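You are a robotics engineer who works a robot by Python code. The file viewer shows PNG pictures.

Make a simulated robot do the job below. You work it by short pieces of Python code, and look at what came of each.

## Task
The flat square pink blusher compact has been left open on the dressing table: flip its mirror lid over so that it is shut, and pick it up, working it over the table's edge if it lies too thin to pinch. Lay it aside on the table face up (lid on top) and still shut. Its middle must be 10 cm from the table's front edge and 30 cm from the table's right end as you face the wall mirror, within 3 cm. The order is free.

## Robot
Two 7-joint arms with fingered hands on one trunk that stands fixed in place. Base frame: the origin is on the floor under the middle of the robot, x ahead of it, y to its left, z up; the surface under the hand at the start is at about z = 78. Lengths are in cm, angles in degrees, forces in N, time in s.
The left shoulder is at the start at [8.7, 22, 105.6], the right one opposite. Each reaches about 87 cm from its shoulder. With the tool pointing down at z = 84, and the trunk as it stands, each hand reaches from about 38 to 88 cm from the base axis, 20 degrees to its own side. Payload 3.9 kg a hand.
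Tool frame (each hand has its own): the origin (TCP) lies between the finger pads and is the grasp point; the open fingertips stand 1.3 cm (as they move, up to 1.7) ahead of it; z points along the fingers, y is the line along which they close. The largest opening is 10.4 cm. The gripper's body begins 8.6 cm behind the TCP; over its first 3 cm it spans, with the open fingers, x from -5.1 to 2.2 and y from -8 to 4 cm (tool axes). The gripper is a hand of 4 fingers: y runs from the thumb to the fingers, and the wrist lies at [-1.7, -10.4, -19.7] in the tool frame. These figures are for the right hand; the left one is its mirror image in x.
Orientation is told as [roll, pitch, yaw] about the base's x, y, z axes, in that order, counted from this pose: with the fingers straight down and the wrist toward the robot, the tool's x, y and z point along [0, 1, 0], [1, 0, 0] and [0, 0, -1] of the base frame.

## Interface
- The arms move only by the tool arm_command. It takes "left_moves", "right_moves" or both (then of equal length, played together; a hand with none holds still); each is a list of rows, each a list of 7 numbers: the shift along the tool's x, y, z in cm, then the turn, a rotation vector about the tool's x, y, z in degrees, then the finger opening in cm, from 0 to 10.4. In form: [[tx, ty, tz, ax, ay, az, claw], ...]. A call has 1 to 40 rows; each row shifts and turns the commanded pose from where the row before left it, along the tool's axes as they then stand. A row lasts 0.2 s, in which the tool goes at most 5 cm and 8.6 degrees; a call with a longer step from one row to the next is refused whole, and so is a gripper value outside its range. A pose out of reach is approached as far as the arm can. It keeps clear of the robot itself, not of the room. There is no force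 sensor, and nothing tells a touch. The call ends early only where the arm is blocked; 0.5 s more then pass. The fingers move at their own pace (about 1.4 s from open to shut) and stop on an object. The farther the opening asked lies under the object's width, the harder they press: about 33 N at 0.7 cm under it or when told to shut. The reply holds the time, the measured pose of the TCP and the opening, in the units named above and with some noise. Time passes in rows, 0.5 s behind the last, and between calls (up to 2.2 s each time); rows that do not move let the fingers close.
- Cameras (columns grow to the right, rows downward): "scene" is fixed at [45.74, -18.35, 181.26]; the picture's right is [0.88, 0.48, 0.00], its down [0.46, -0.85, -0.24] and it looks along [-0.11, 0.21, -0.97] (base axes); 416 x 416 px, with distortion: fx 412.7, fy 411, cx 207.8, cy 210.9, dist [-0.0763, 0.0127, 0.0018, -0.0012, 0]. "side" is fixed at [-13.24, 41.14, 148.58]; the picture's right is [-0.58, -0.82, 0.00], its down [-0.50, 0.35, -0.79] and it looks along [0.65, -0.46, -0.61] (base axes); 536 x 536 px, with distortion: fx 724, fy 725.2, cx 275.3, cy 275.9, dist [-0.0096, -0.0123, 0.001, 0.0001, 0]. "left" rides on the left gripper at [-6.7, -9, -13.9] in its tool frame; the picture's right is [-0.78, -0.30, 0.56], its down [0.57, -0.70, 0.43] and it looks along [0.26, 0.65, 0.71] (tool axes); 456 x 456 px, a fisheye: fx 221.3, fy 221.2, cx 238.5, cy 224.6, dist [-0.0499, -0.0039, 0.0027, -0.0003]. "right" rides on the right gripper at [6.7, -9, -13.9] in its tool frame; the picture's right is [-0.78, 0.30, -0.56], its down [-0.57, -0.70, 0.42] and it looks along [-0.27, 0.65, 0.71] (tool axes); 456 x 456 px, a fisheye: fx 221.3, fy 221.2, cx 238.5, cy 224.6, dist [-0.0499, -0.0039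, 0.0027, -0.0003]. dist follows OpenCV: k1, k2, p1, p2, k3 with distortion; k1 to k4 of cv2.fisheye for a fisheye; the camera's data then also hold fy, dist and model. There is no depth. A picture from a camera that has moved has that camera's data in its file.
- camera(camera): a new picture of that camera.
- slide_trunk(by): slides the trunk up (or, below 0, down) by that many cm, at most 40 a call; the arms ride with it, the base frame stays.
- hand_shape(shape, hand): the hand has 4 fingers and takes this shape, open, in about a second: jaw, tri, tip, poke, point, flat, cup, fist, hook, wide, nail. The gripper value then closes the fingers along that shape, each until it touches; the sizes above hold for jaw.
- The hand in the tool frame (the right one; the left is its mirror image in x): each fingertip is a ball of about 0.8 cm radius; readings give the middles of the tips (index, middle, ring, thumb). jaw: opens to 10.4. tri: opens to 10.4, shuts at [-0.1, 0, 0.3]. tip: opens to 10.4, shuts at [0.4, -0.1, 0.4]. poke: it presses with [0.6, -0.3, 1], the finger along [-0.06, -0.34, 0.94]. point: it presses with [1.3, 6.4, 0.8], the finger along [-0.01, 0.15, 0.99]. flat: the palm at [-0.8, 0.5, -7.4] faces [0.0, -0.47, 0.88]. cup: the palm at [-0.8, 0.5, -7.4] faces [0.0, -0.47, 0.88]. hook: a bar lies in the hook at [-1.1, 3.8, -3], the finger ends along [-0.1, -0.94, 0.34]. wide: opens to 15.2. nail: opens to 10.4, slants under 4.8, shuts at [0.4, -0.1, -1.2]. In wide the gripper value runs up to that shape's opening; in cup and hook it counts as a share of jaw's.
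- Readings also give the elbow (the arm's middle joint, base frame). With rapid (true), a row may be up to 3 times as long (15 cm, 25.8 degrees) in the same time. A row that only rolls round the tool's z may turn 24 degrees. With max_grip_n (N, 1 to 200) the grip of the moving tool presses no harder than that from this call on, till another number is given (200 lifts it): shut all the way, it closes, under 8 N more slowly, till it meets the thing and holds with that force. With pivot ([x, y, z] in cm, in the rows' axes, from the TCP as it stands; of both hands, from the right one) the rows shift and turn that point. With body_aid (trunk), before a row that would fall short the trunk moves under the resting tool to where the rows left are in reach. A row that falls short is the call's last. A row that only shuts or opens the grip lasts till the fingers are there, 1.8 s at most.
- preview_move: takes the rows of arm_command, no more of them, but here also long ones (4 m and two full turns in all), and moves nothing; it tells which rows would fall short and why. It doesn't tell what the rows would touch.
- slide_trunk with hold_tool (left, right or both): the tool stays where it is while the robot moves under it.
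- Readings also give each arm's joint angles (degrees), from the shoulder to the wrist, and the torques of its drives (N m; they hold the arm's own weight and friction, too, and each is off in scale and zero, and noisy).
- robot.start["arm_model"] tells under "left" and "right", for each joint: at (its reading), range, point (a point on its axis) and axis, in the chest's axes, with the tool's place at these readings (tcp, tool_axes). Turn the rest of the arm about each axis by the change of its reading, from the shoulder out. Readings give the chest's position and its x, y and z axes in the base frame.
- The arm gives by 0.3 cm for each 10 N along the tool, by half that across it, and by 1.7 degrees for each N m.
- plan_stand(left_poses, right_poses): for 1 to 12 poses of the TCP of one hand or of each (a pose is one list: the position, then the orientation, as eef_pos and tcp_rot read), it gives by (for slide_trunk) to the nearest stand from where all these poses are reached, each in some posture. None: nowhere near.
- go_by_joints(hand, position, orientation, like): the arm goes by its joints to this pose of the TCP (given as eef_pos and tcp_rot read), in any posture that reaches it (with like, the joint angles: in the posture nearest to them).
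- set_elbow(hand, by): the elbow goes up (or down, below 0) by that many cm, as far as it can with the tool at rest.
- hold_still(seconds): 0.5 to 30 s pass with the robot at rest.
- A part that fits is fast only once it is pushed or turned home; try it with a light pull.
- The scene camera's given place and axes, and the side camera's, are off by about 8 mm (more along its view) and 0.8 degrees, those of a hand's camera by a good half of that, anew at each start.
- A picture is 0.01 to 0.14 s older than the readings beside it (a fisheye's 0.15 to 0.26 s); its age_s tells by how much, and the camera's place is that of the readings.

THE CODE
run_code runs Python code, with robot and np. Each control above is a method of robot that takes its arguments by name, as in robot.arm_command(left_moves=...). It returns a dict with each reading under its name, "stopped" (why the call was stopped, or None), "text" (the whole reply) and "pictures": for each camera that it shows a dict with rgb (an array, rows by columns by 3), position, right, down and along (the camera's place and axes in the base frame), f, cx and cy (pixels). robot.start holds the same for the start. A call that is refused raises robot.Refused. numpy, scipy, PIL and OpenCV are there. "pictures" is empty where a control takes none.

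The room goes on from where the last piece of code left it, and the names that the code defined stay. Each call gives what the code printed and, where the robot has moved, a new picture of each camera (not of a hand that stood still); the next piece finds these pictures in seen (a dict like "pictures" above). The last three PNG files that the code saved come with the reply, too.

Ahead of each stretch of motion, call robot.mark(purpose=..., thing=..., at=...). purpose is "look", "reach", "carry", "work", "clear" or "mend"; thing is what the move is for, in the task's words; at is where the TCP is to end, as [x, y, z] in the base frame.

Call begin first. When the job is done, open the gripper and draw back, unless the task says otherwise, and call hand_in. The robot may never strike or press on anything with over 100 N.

Request:
begin()

```text
The code runs in /workdir/runs/start0.
time: 0.0
left_eef_pos: [48.74, 32.66, 116.04]
left_tcp_rot: [0.0, 0.2, 0.0]
left_width: 10.37
left_shape: jaw
left_fingertips: [[-1.16, 5.92, 0.3], [1.04, 5.94, 0.34], [3.56, 6.0, 0.0], [0.02, -5.96, 0.06]]
left_joint angles: [54.8, 75.5, 2.7, 115.1, 82.1, -114.3, 40.0]
left_joint torques: [11.21, 4.71, 7.15, -1.39, -0.88, 0.74, 0.12]
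left_elbow: [22.56, 47.48, 106.77]
right_eef_pos: [59.25, -12.56, 102.7]
right_tcp_rot: [-0.1, -0.1, 0.1]
right_width: 10.37
right_shape: jaw
right_fingertips: [[1.21, 5.89, 0.3], [-1.07, 6.01, 0.37], [-3.52, 5.95, 0.03], [0.04, -6.0, 0.1]]
right_joint angles: [60.5, 39.1, -25.2, 111.8, 45.1, -111.6, 51.4]
right_joint torques: [17.04, 2.9, 7.65, 1.53, -1.24, 0.44, -0.24]
right_elbow: [33.94, -34.49, 98.0]
trunk travel left (down, up): [-50.0, 44.0]
chest position: [-0.07, 0.07, 104.67]
chest axes: [[1.0, 0.0, -0.0002], [0.0, 1.0, -0.0001], [0.0002, 0.0001, 1.0]]
at 0 s; pictures: scene, right, left, side
```

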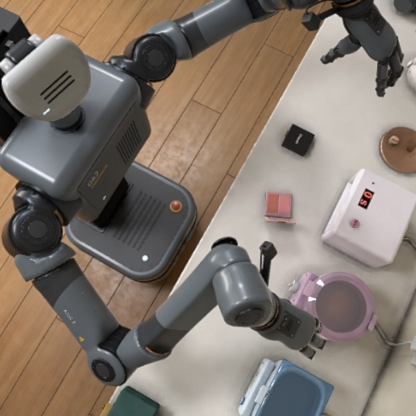

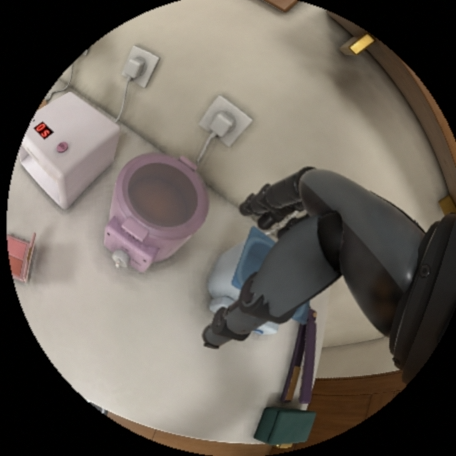

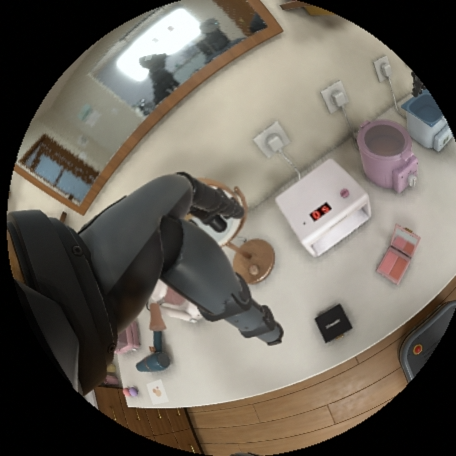

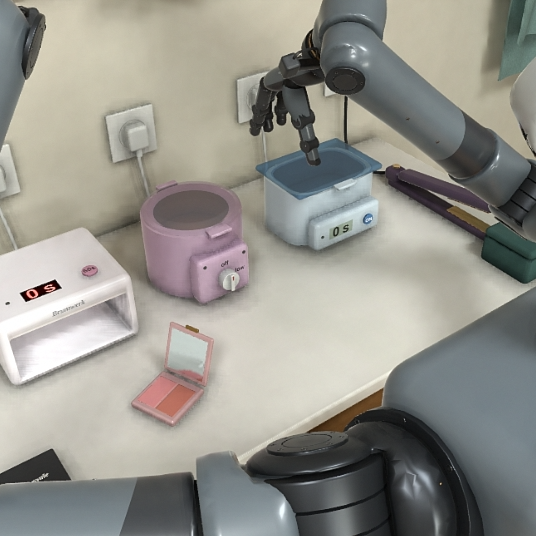

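```python
import numpy as np, cv2
from PIL import Image
print(robot.start.keys())
P=robot.start['pictures']
for k,v in P.items():
    print(k,{a:(b if a!='rgb' else b.shape) for a,b in v.items()})
def up(img,name,box=None,s=4):
    if box: img=img[box[1]:box[3],box[0]:box[2]]
    Image.fromarray(img).resize((img.shape[1]*s,img.shape[0]*s),Image.BICUBIC).save(name)
up(P['scene']['rgb'],'a.png',s=3)
up(P['side']['rgb'],'b.png',(110,300,250,440),8)
up(P['scene']['rgb'],'c.png',(240,170,320,250),12)
print(robot.start['arm_model'])
```

```text
dict_keys(['stopped', 'text', 'time', 'left_eef_pos', 'left_tcp_rot', 'left_width', 'left_shape', 'left_fingertips', 'left_joint angles', 'left_joint torques', 'left_elbow', 'right_eef_pos', 'right_tcp_rot', 'right_width', 'right_shape', 'right_fingertips', 'right_joint angles', 'right_joint torques', 'right_elbow', 'trunk travel left (down, up)', 'chest position', 'chest axes', 'pictures', 'arm_model'])
scene {'position': array([ 45.74, -18.35, 181.26]), 'right': array([0.8784, 0.4779, 0.    ]), 'down': array([ 0.4642, -0.8533, -0.2377]), 'along': array([-0.1136,  0.2088, -0.9713]), 'f': 412.7, 'cx': 207.8, 'cy': 210.9, 'fy': 411.0, 'dist': array([-0.0763,  0.0127,  0.0018, -0.0012,  0.    ]), 'model': 'radial', 'age_s': 0.026, 'rgb': (416, 416, 3)}
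right {'position': array([ 50.25,  -5.76, 116.76]), 'right': array([ 0.2965, -0.7761,  0.5566]), 'down': array([-0.7022, -0.5722, -0.4238]), 'along': array([ 0.6473, -0.2652, -0.7146]), 'f': 221.3, 'cx': 238.5, 'cy': 224.6, 'fy': 221.2, 'dist': array([-0.0499, -0.0039,  0.0027, -0.0003]), 'model': 'fisheye', 'age_s': 0.199, 'rgb': (456, 456, 3)}
left {'position': array([ 39.79,  25.9 , 129.8 ]), 'right': array([-0.2961, -0.7756, -0.5575]), 'down': array([-0.7017,  0.5727, -0.4239]), 'along': array([ 0.648 ,  0.2657, -0.7137]), 'f': 221.3, 'cx': 238.5, 'cy': 224.6, 'fy': 221.2, 'dist': array([-0.0499, -0.0039,  0.0027, -0.0003]), 'model': 'fisheye', 'age_s': 0.162, 'rgb': (456, 456, 3)}
side {'position': array([-13.24,  41.14, 148.58]), 'right': array([-0.5782, -0.8159,  0.    ]), 'down': array([-0.4951,  0.3509, -0.7948]), 'along': array([ 0.6485, -0.4596, -0.6069]), 'f': 724.0, 'cx': 275.3, 'cy': 275.9, 'fy': 725.2, 'dist': array([-0.0096, -0.0123,  0.001 ,  0.0001,  0.    ]), 'model': 'radial', 'age_s': 0.026, 'rgb': (536, 536, 3)}
{'left': {'at': [54.79, 75.53, 2.71, 115.07, 82.13, -114.33, 40.04], 'range': [[-66.0, 170.0], [-23.0, 147.0], [-147.0, 147.0], [2.0, 144.0], [-164.0, 164.0], [-115.0, 115.0], [-172.0, 172.0]], 'point': [[6.98, 15.35, 0.01], [8.66, 22.04, 0.84], [12.38, 29.87, 0.52], [22.68, 47.47, 2.17], [27.9, 43.24, 11.26], [38.25, 34.38, 31.0], [41.55, 34.38, 26.6]], 'axis': [[0.0001, -0.9553, -0.2956], [0.5764, -0.2415, 0.7807], [-0.4288, -0.9026, 0.0374], [0.7221, -0.3673, -0.5862], [-0.31, 0.5857, -0.7489], [-0.5136, -0.7661, -0.3865], [-0.6013, 0.0, 0.7991]], 'slides': [False, False, False, False, False, False, False], 'tcp': [48.68, 32.7, 11.34], 'tool_axes': [[-0.0005, 1.0, -0.0004], [1.0, 0.0005, -0.0007], [-0.0007, -0.0004, -1.0]]}, 'right': {'at':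 [60.54, 39.1, -25.21, 111.82, 45.08, -111.56, 51.45], 'range': [[-66.0, 170.0], [-23.0, 147.0], [-147.0, 147.0], [2.0, 144.0], [-164.0, 164.0], [-115.0, 115.0], [-172.0, 172.0]], 'point': [[6.98, -15.36, 0.01], [8.77, -22.0, 1.0], [15.78, -26.27, -1.82], [33.87, -34.47, -6.74], [39.38, -27.24, -0.01], [48.81, -14.21, 17.77], [52.13, -14.21, 13.38]], 'axis': [[-0.0001, -0.9554, 0.2954], [-0.4917, -0.2572, -0.8319], [0.8078, -0.4914, -0.3255], [-0.0847, -0.6433, 0.7609], [0.2412, 0.7277, 0.6421], [0.6248, -0.6227, 0.471], [0.602, 0.0, -0.7985]], 'slides': [False, False, False, False, False, False, False], 'tcp': [59.26, -12.53, -1.88], 'tool_axes': [[-0.0005, 1.0, -0.0004], [1.0, 0.0005, 0.0002], [0.0002, -0.0004, -1.0]]}}
at 0 s; pictures: a.png, b.png, c.png
```

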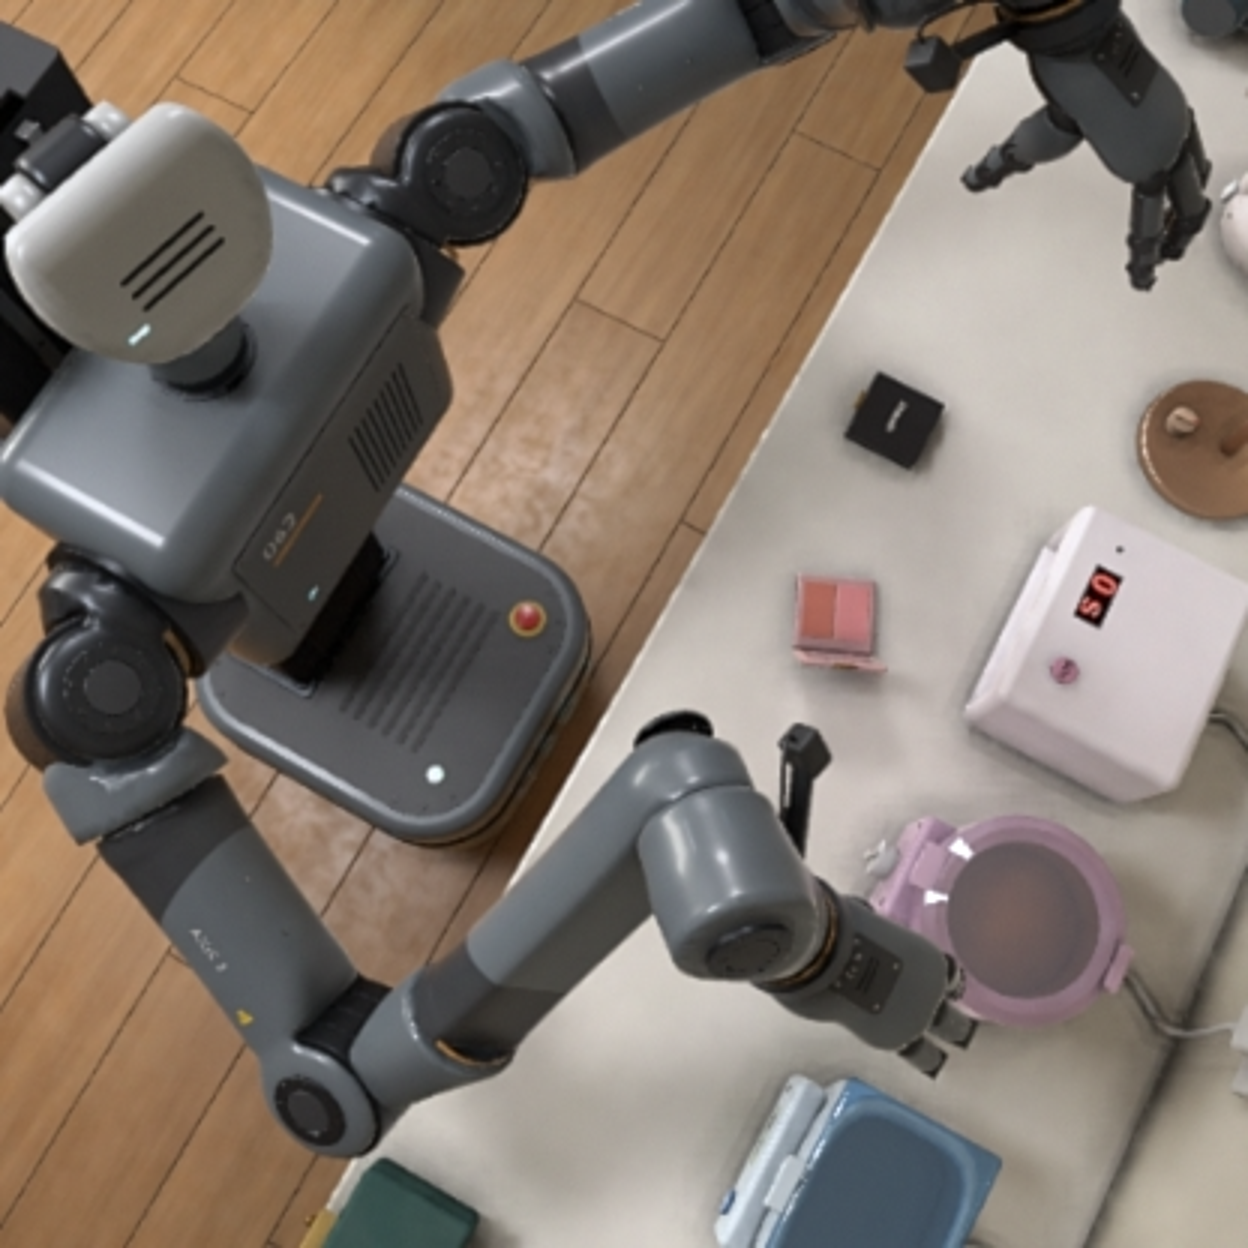

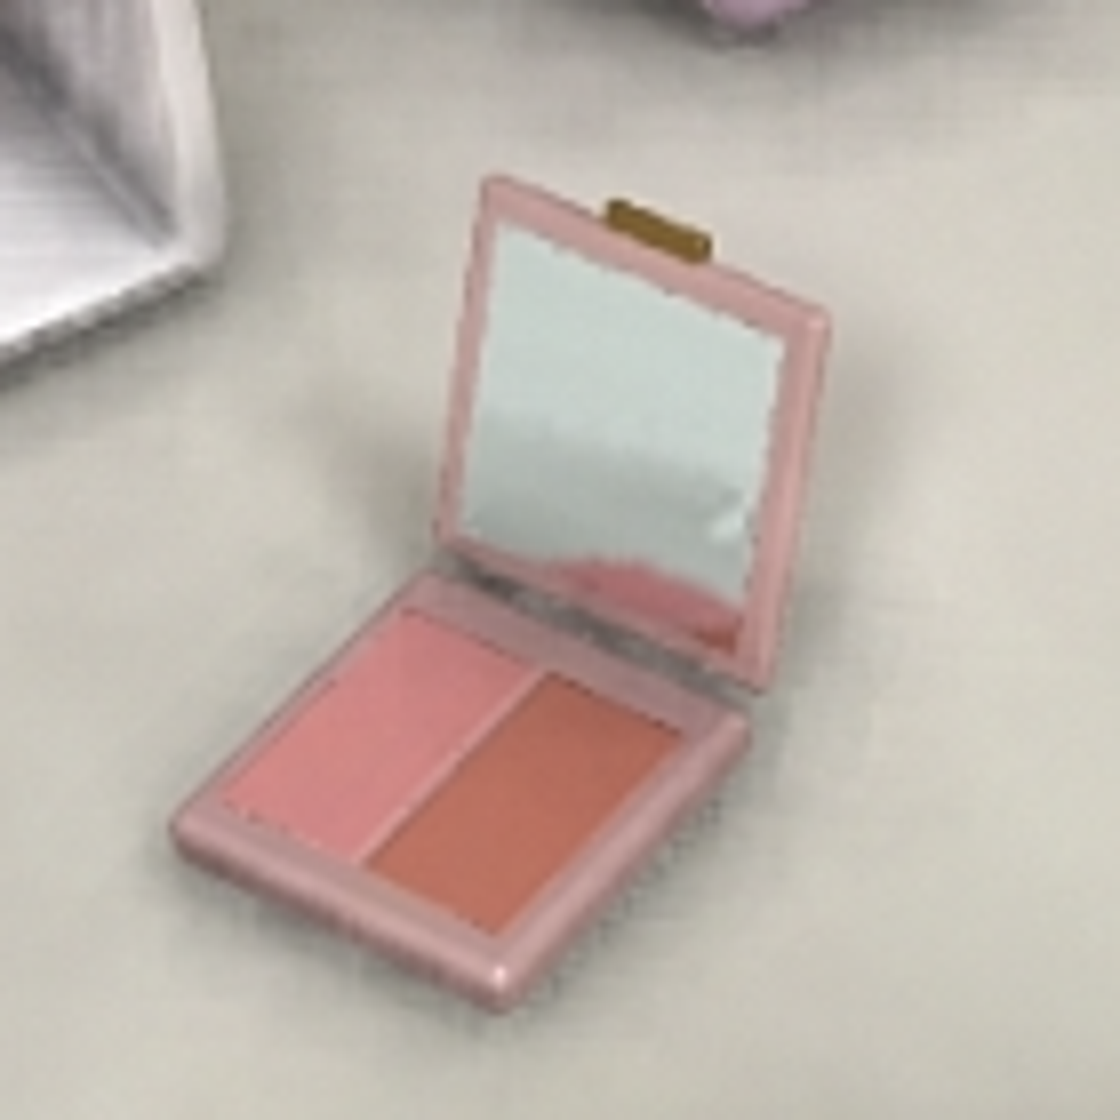

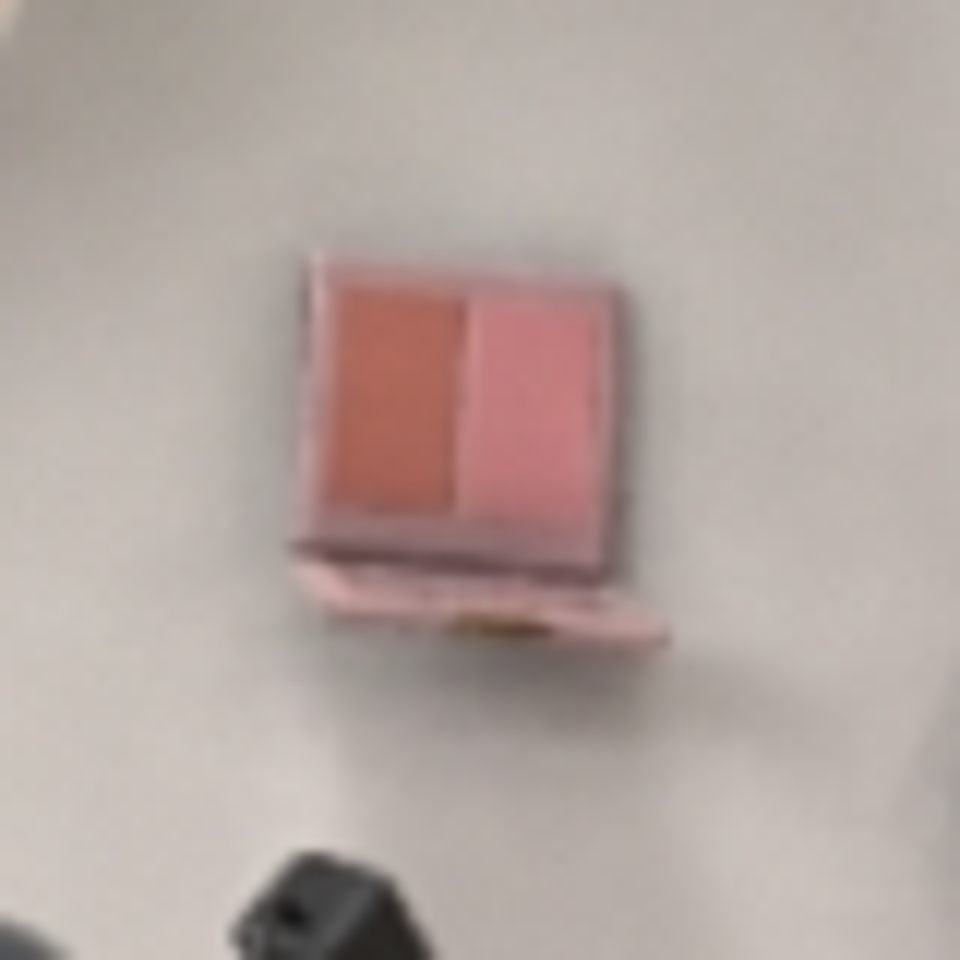

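```python
def ray(c,uv):
    K=np.array([[c['f'],0,c['cx']],[0,c['fy'],c['cy']],[0,0,1.]])
    p=np.array(uv,float).reshape(-1,1,2)
    if c['model']=='fisheye': q=cv2.fisheye.undistortPoints(p,K,np.array(c['dist'],float))
    else: q=cv2.undistortPoints(p,K,np.array(c['dist'],float))
    q=q.reshape(-1,2)
    d=q[:,:1]*c['right']+q[:,1:]*c['down']+c['along']
    d/=np.linalg.norm(d,axis=1,keepdims=True)
    return d if len(d)>1 else d[0]
def proj(c,X):
    X=np.array(X,float).reshape(-1,3)-c['position']
    Y=np.stack([X@c['right'],X@c['down'],X@c['along']],1)
    K=np.array([[c['f'],0,c['cx']],[0,c['fy'],c['cy']],[0,0,1.]])
    if c['model']=='fisheye':
        r=np.hypot(Y[:,0],Y[:,1]); th=np.arctan2(r,Y[:,2]); k=c['dist']
        td=th*(1+k[0]*th**2+k[1]*th**4+k[2]*th**6+k[3]*th**8)
        return np.stack([c['cx']+c['f']*td*Y[:,0]/r,c['cy']+c['fy']*td*Y[:,1]/r],1)
    q,_=cv2.projectPoints(Y,np.zeros(3),np.zeros(3),K,np.array(c['dist'],float))
    return q.reshape(-1,2)
def onz(c,uv,z):
    d=np.atleast_2d(ray(c,uv)); t=(z-c['position'][2])/d[:,2]
    return np.squeeze(c['position']+d*t[:,None])
def tri(obs):
    A=np.zeros((3,3));b=np.zeros(3)
    for c,uv in obs:
        d=ray(c,uv);M=np.eye(3)-np.outer(d,d);A+=M;b+=M@c['position']
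    X=np.linalg.solve(A,b)
    return X,[round(float(np.linalg.norm(np.cross(X-c['position'],ray(c,uv)))),2) for c,uv in obs]
np.set_printoptions(precision=2,suppress=True)
def px(u,v,box,s): return ((u+.5)/s-.5+box[0],(v+.5)/s-.5+box[1])
S=lambda u,v:px(u,v,(110,300),8)
C=lambda u,v:px(u,v,(240,170),12)
pairs={'base near-left':(S(502,975),C(318,262)),'base far-left':(S(178,825),C(622,290)),'base near-hinge':(S(745,722),C(300,540)),'base far-hinge':(S(432,575),C(606,572)),
'lid top far':(S(492,180),C(668,638)),'lid top near':(S(828,318),C(335,610)),'clasp':(S(658,228),C(497,626)),
'pan a':(S(497,935),C(342,290)),'pan b':(S(222,803),C(603,310))}
for k,(a,b) in pairs.items(): print(k,*tri([(P['side'],a),(P['scene'],b)]))
up(P['right']['rgb'],'a.png',s=3)
up(P['left']['rgb'],'b.png',s=3)
up(P['side']['rgb'],'c.png',s=2)
```

```text
base near-left [44.64 15.89 78.12] [0.21, 0.21]
base far-left [50.75 18.59 77.86] [0.19, 0.19]
base near-hinge [47.05 10.03 78.26] [0.15, 0.15]
base far-hinge [53.16 12.59 78.17] [0.17, 0.17]
lid top far [54.41 10.01 84.87] [0.23, 0.23]
lid top near [48.25  7.27 84.93] [0.17, 0.17]
clasp [51.3   8.52 85.28] [0.28, 0.28]
pan a [45.38 15.56 78.16] [0.22, 0.22]
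pan b [50.56 17.88 78.11] [0.17, 0.17]
at 0 s; pictures: a.png, b.png, c.png
```

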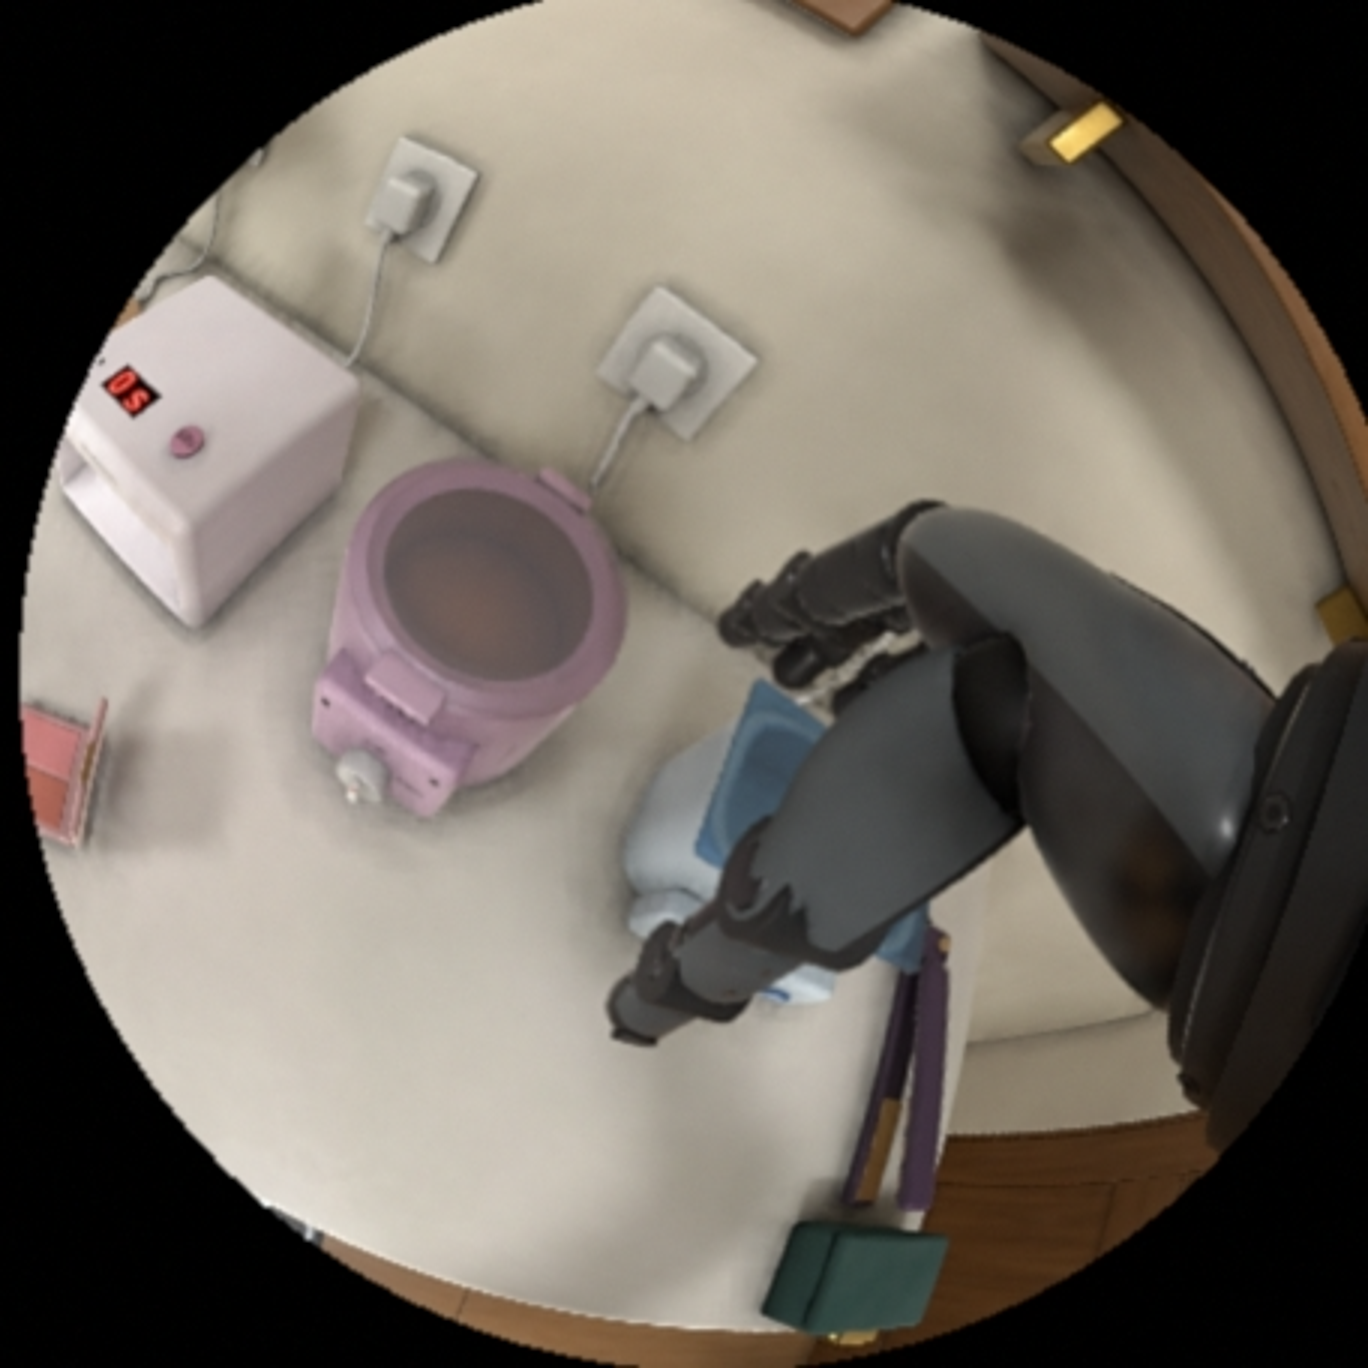

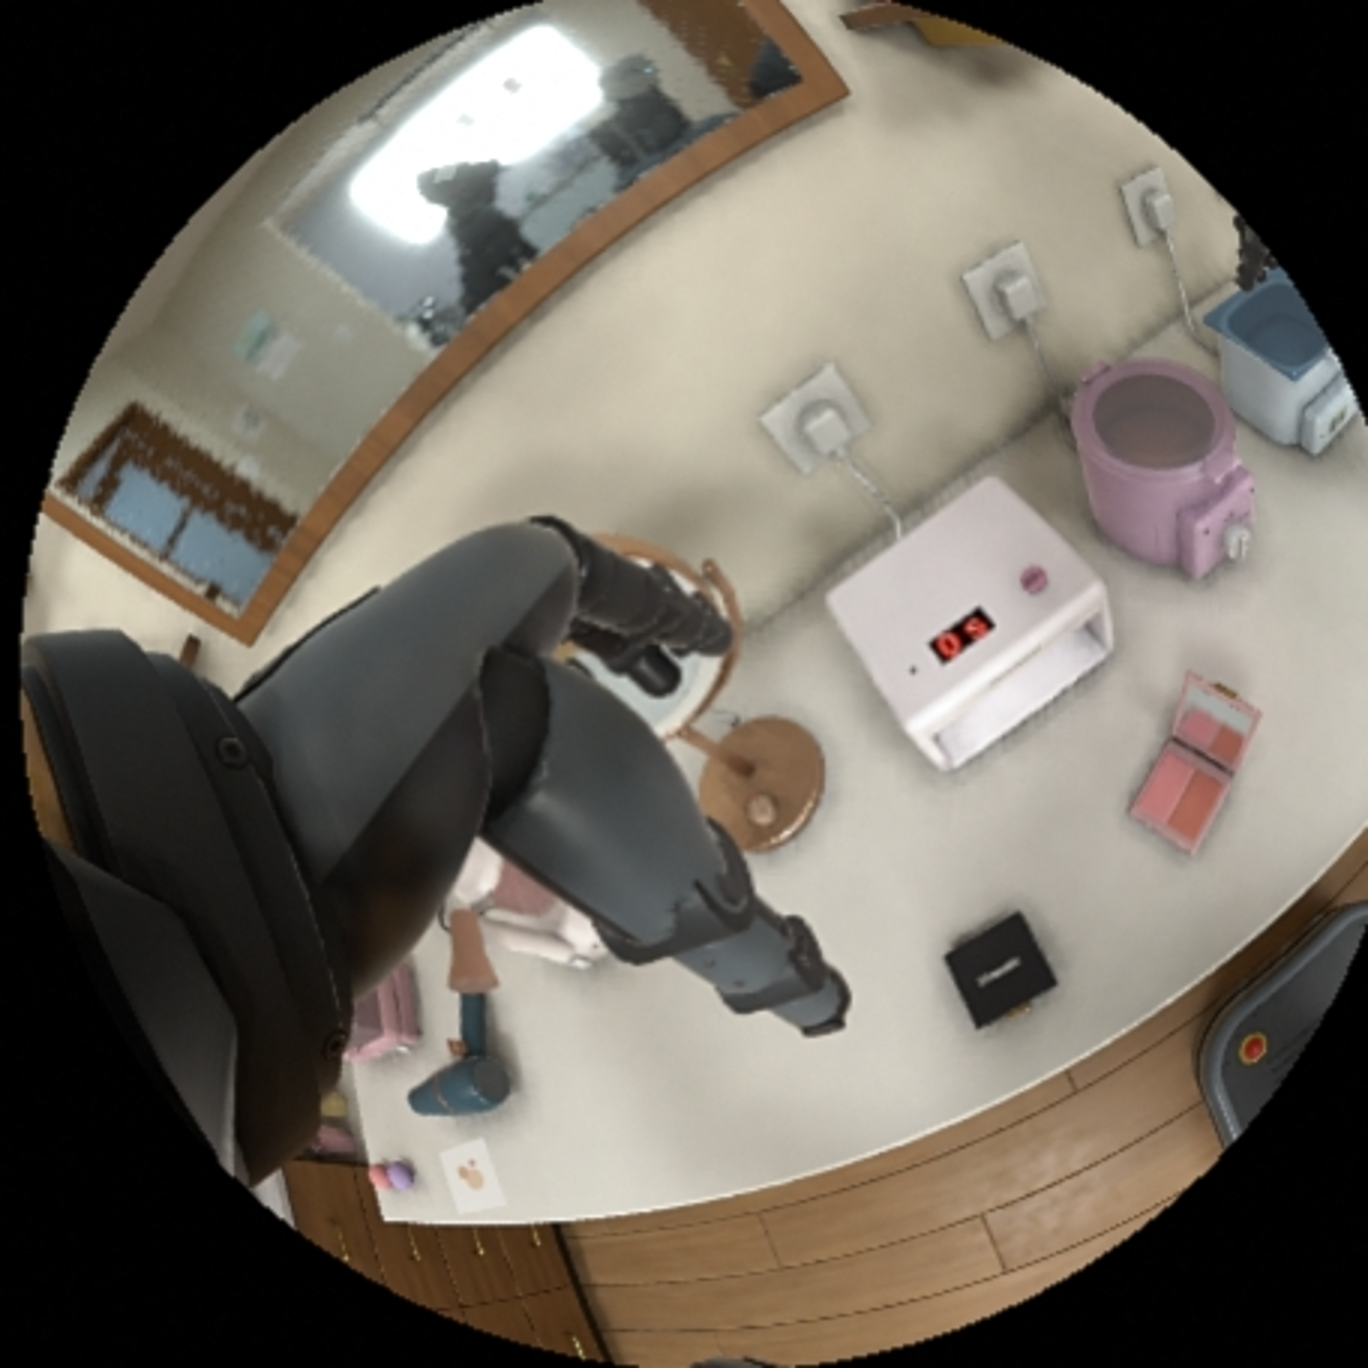

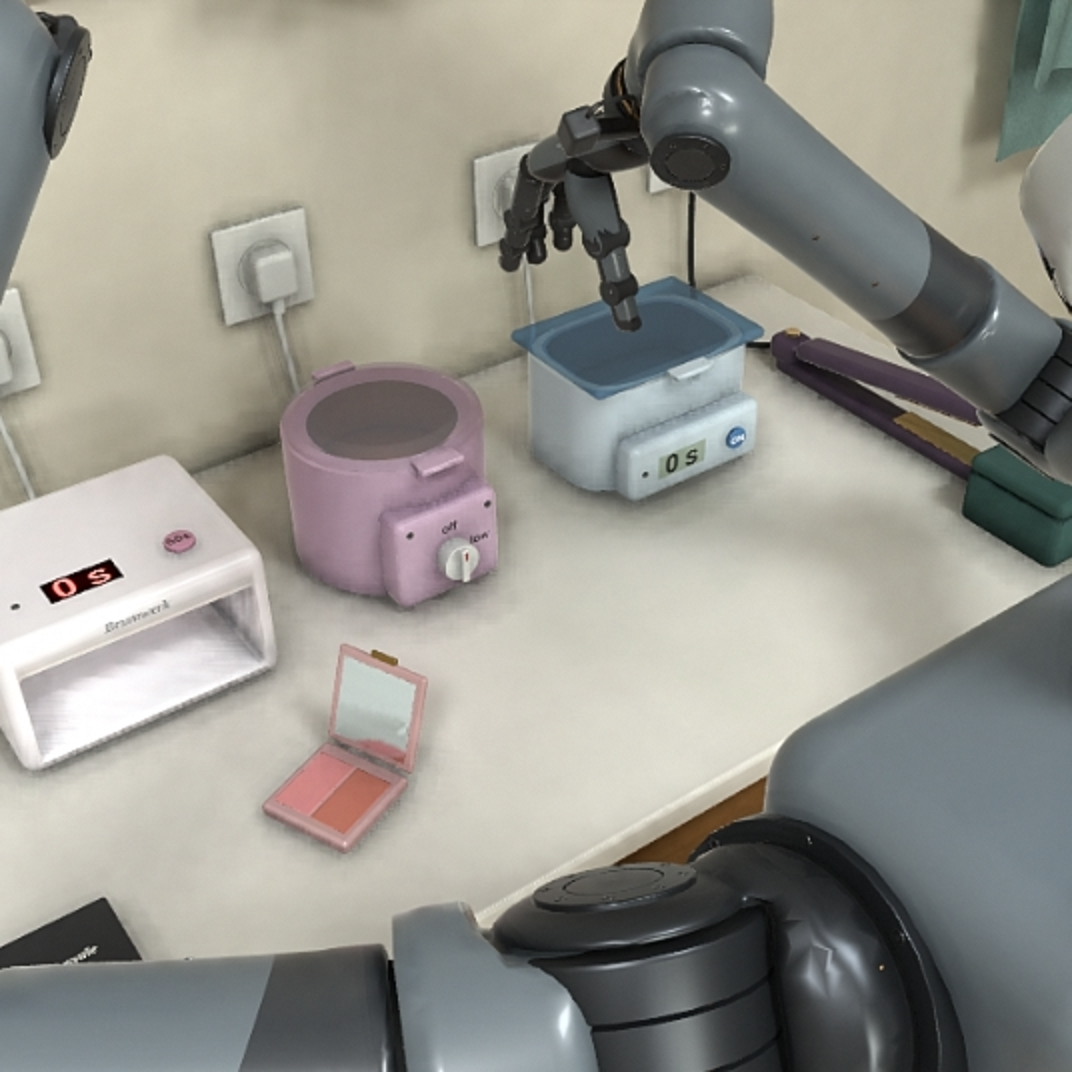

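```python
from PIL import ImageDraw
def crop(c,box,s):
    img=c['rgb'][box[1]:box[3],box[0]:box[2]]
    im=Image.fromarray(img).resize((img.shape[1]*s,img.shape[0]*s),Image.BICUBIC)
    d=ImageDraw.Draw(im)
    for u in range((box[0]+9)//10*10,box[2],10):
        x=(u-box[0]+.5)*s; d.line([x,0,x,8],fill='yellow'); d.text((x+2,8),str(u),fill='blue')
    for v in range((box[1]+9)//10*10,box[3],10):
        y=(v-box[1]+.5)*s; d.line([0,y,8,y],fill='yellow'); d.text((10,y-5),str(v),fill='blue')
    return im
crop(P['left'],(290,170,440,350),7).save('a.png')
crop(P['right'],(0,100,170,300),6).save('b.png')
crop(P['scene'],(260,110,416,320),6).save('c.png')
```

```text
at 0 s; pictures: a.png, b.png, c.png
```

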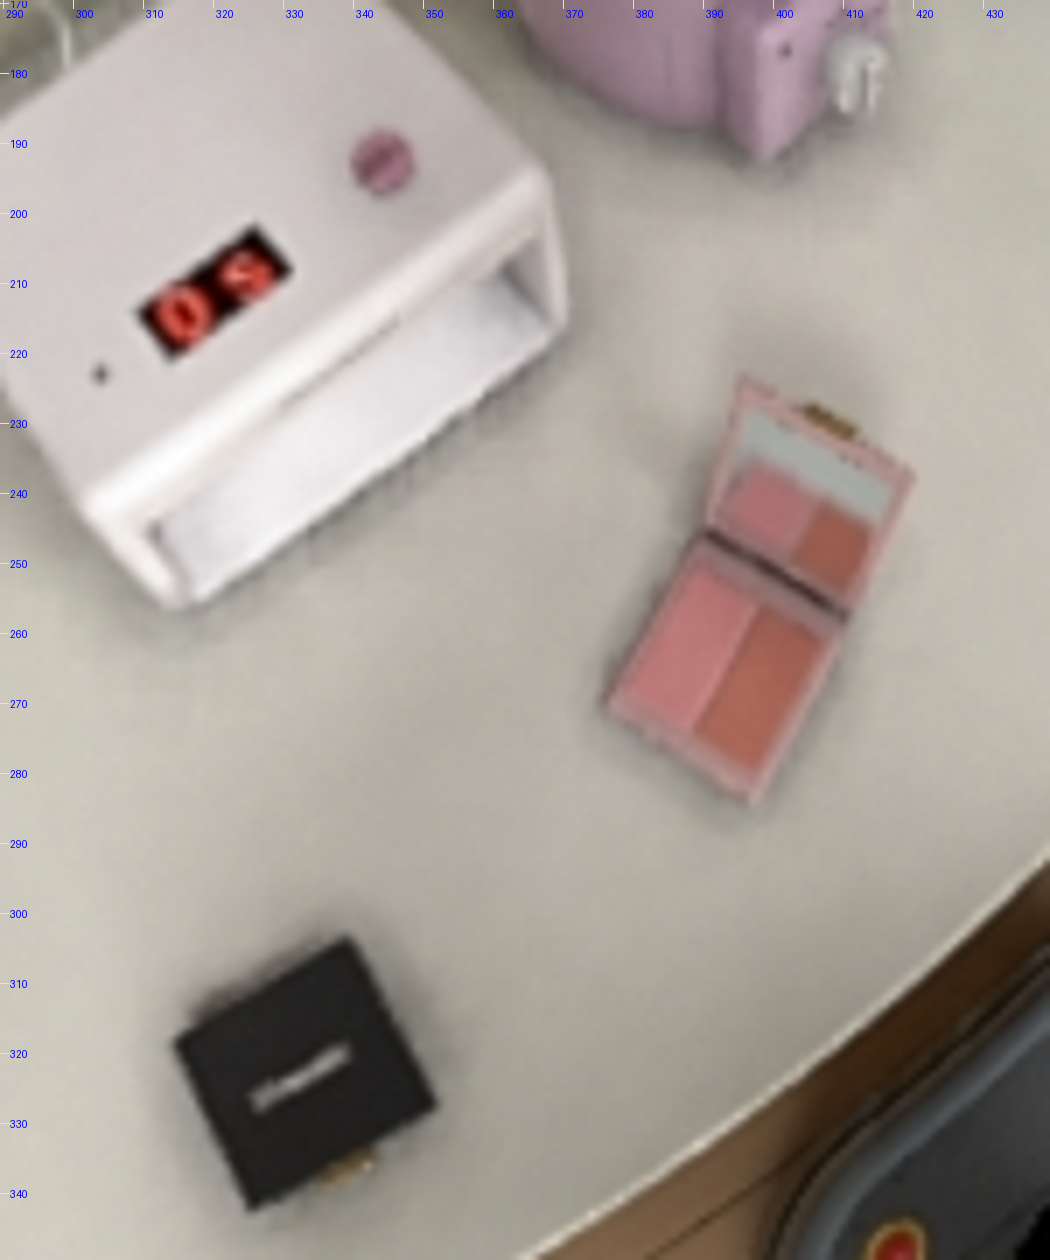

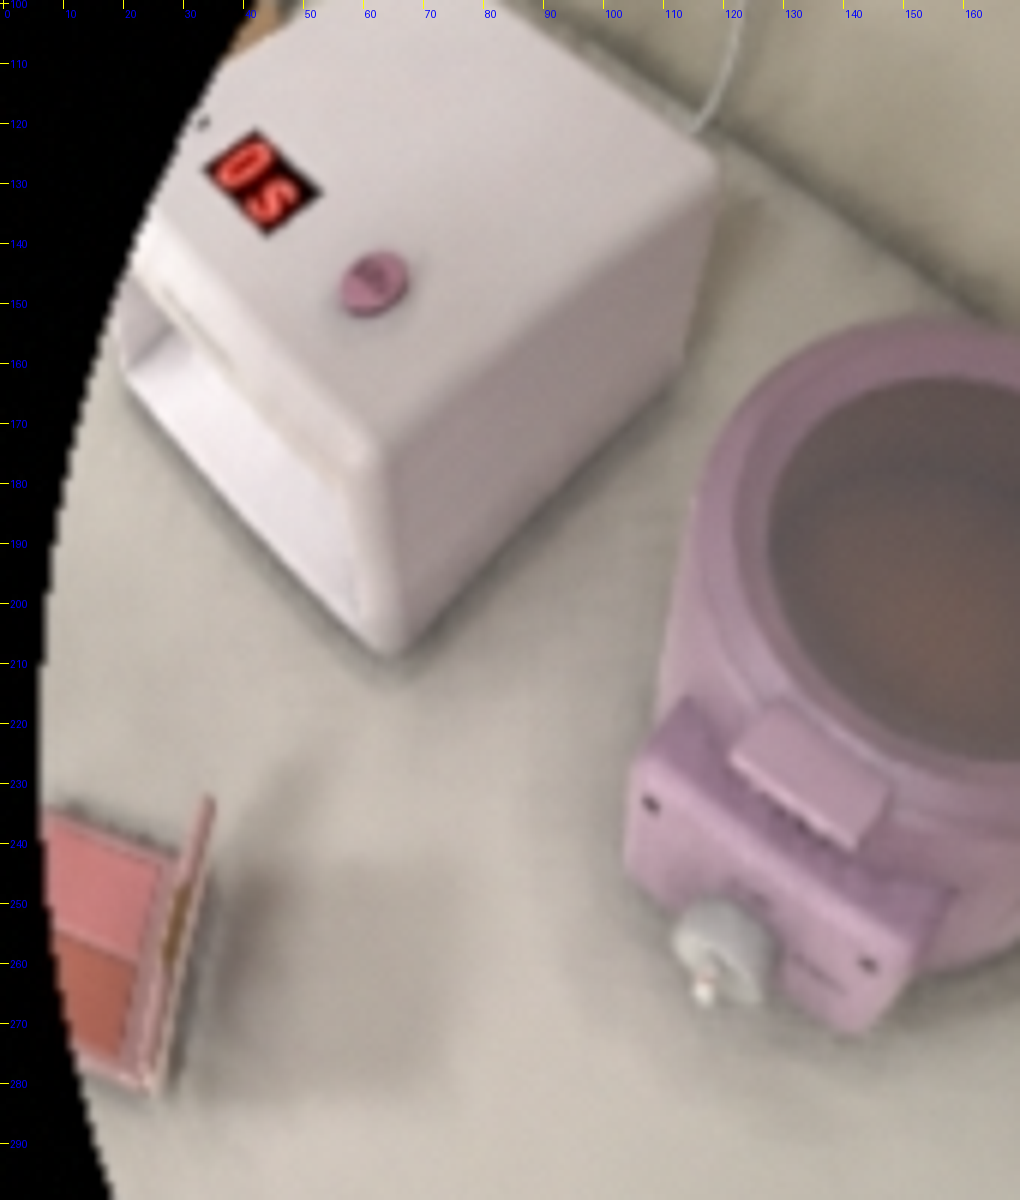

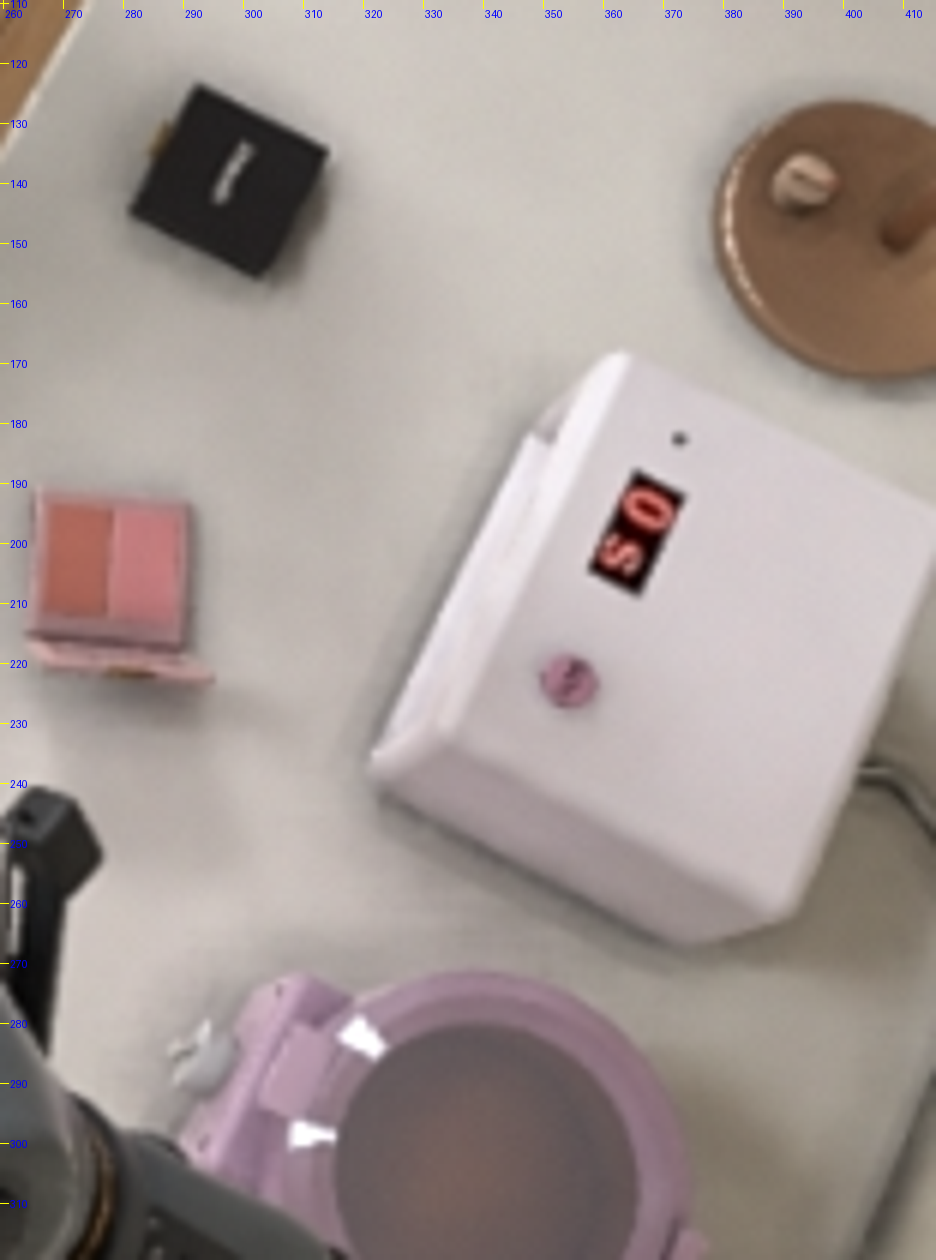

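```python
crop(P['side'],(0,60,270,320),5).save('a.png')
crop(P['side'],(230,60,536,300),4).save('b.png')
crop(P['right'],(180,200,340,456),5).save('c.png')
```

```text
at 0 s; pictures: a.png, b.png, c.png
```

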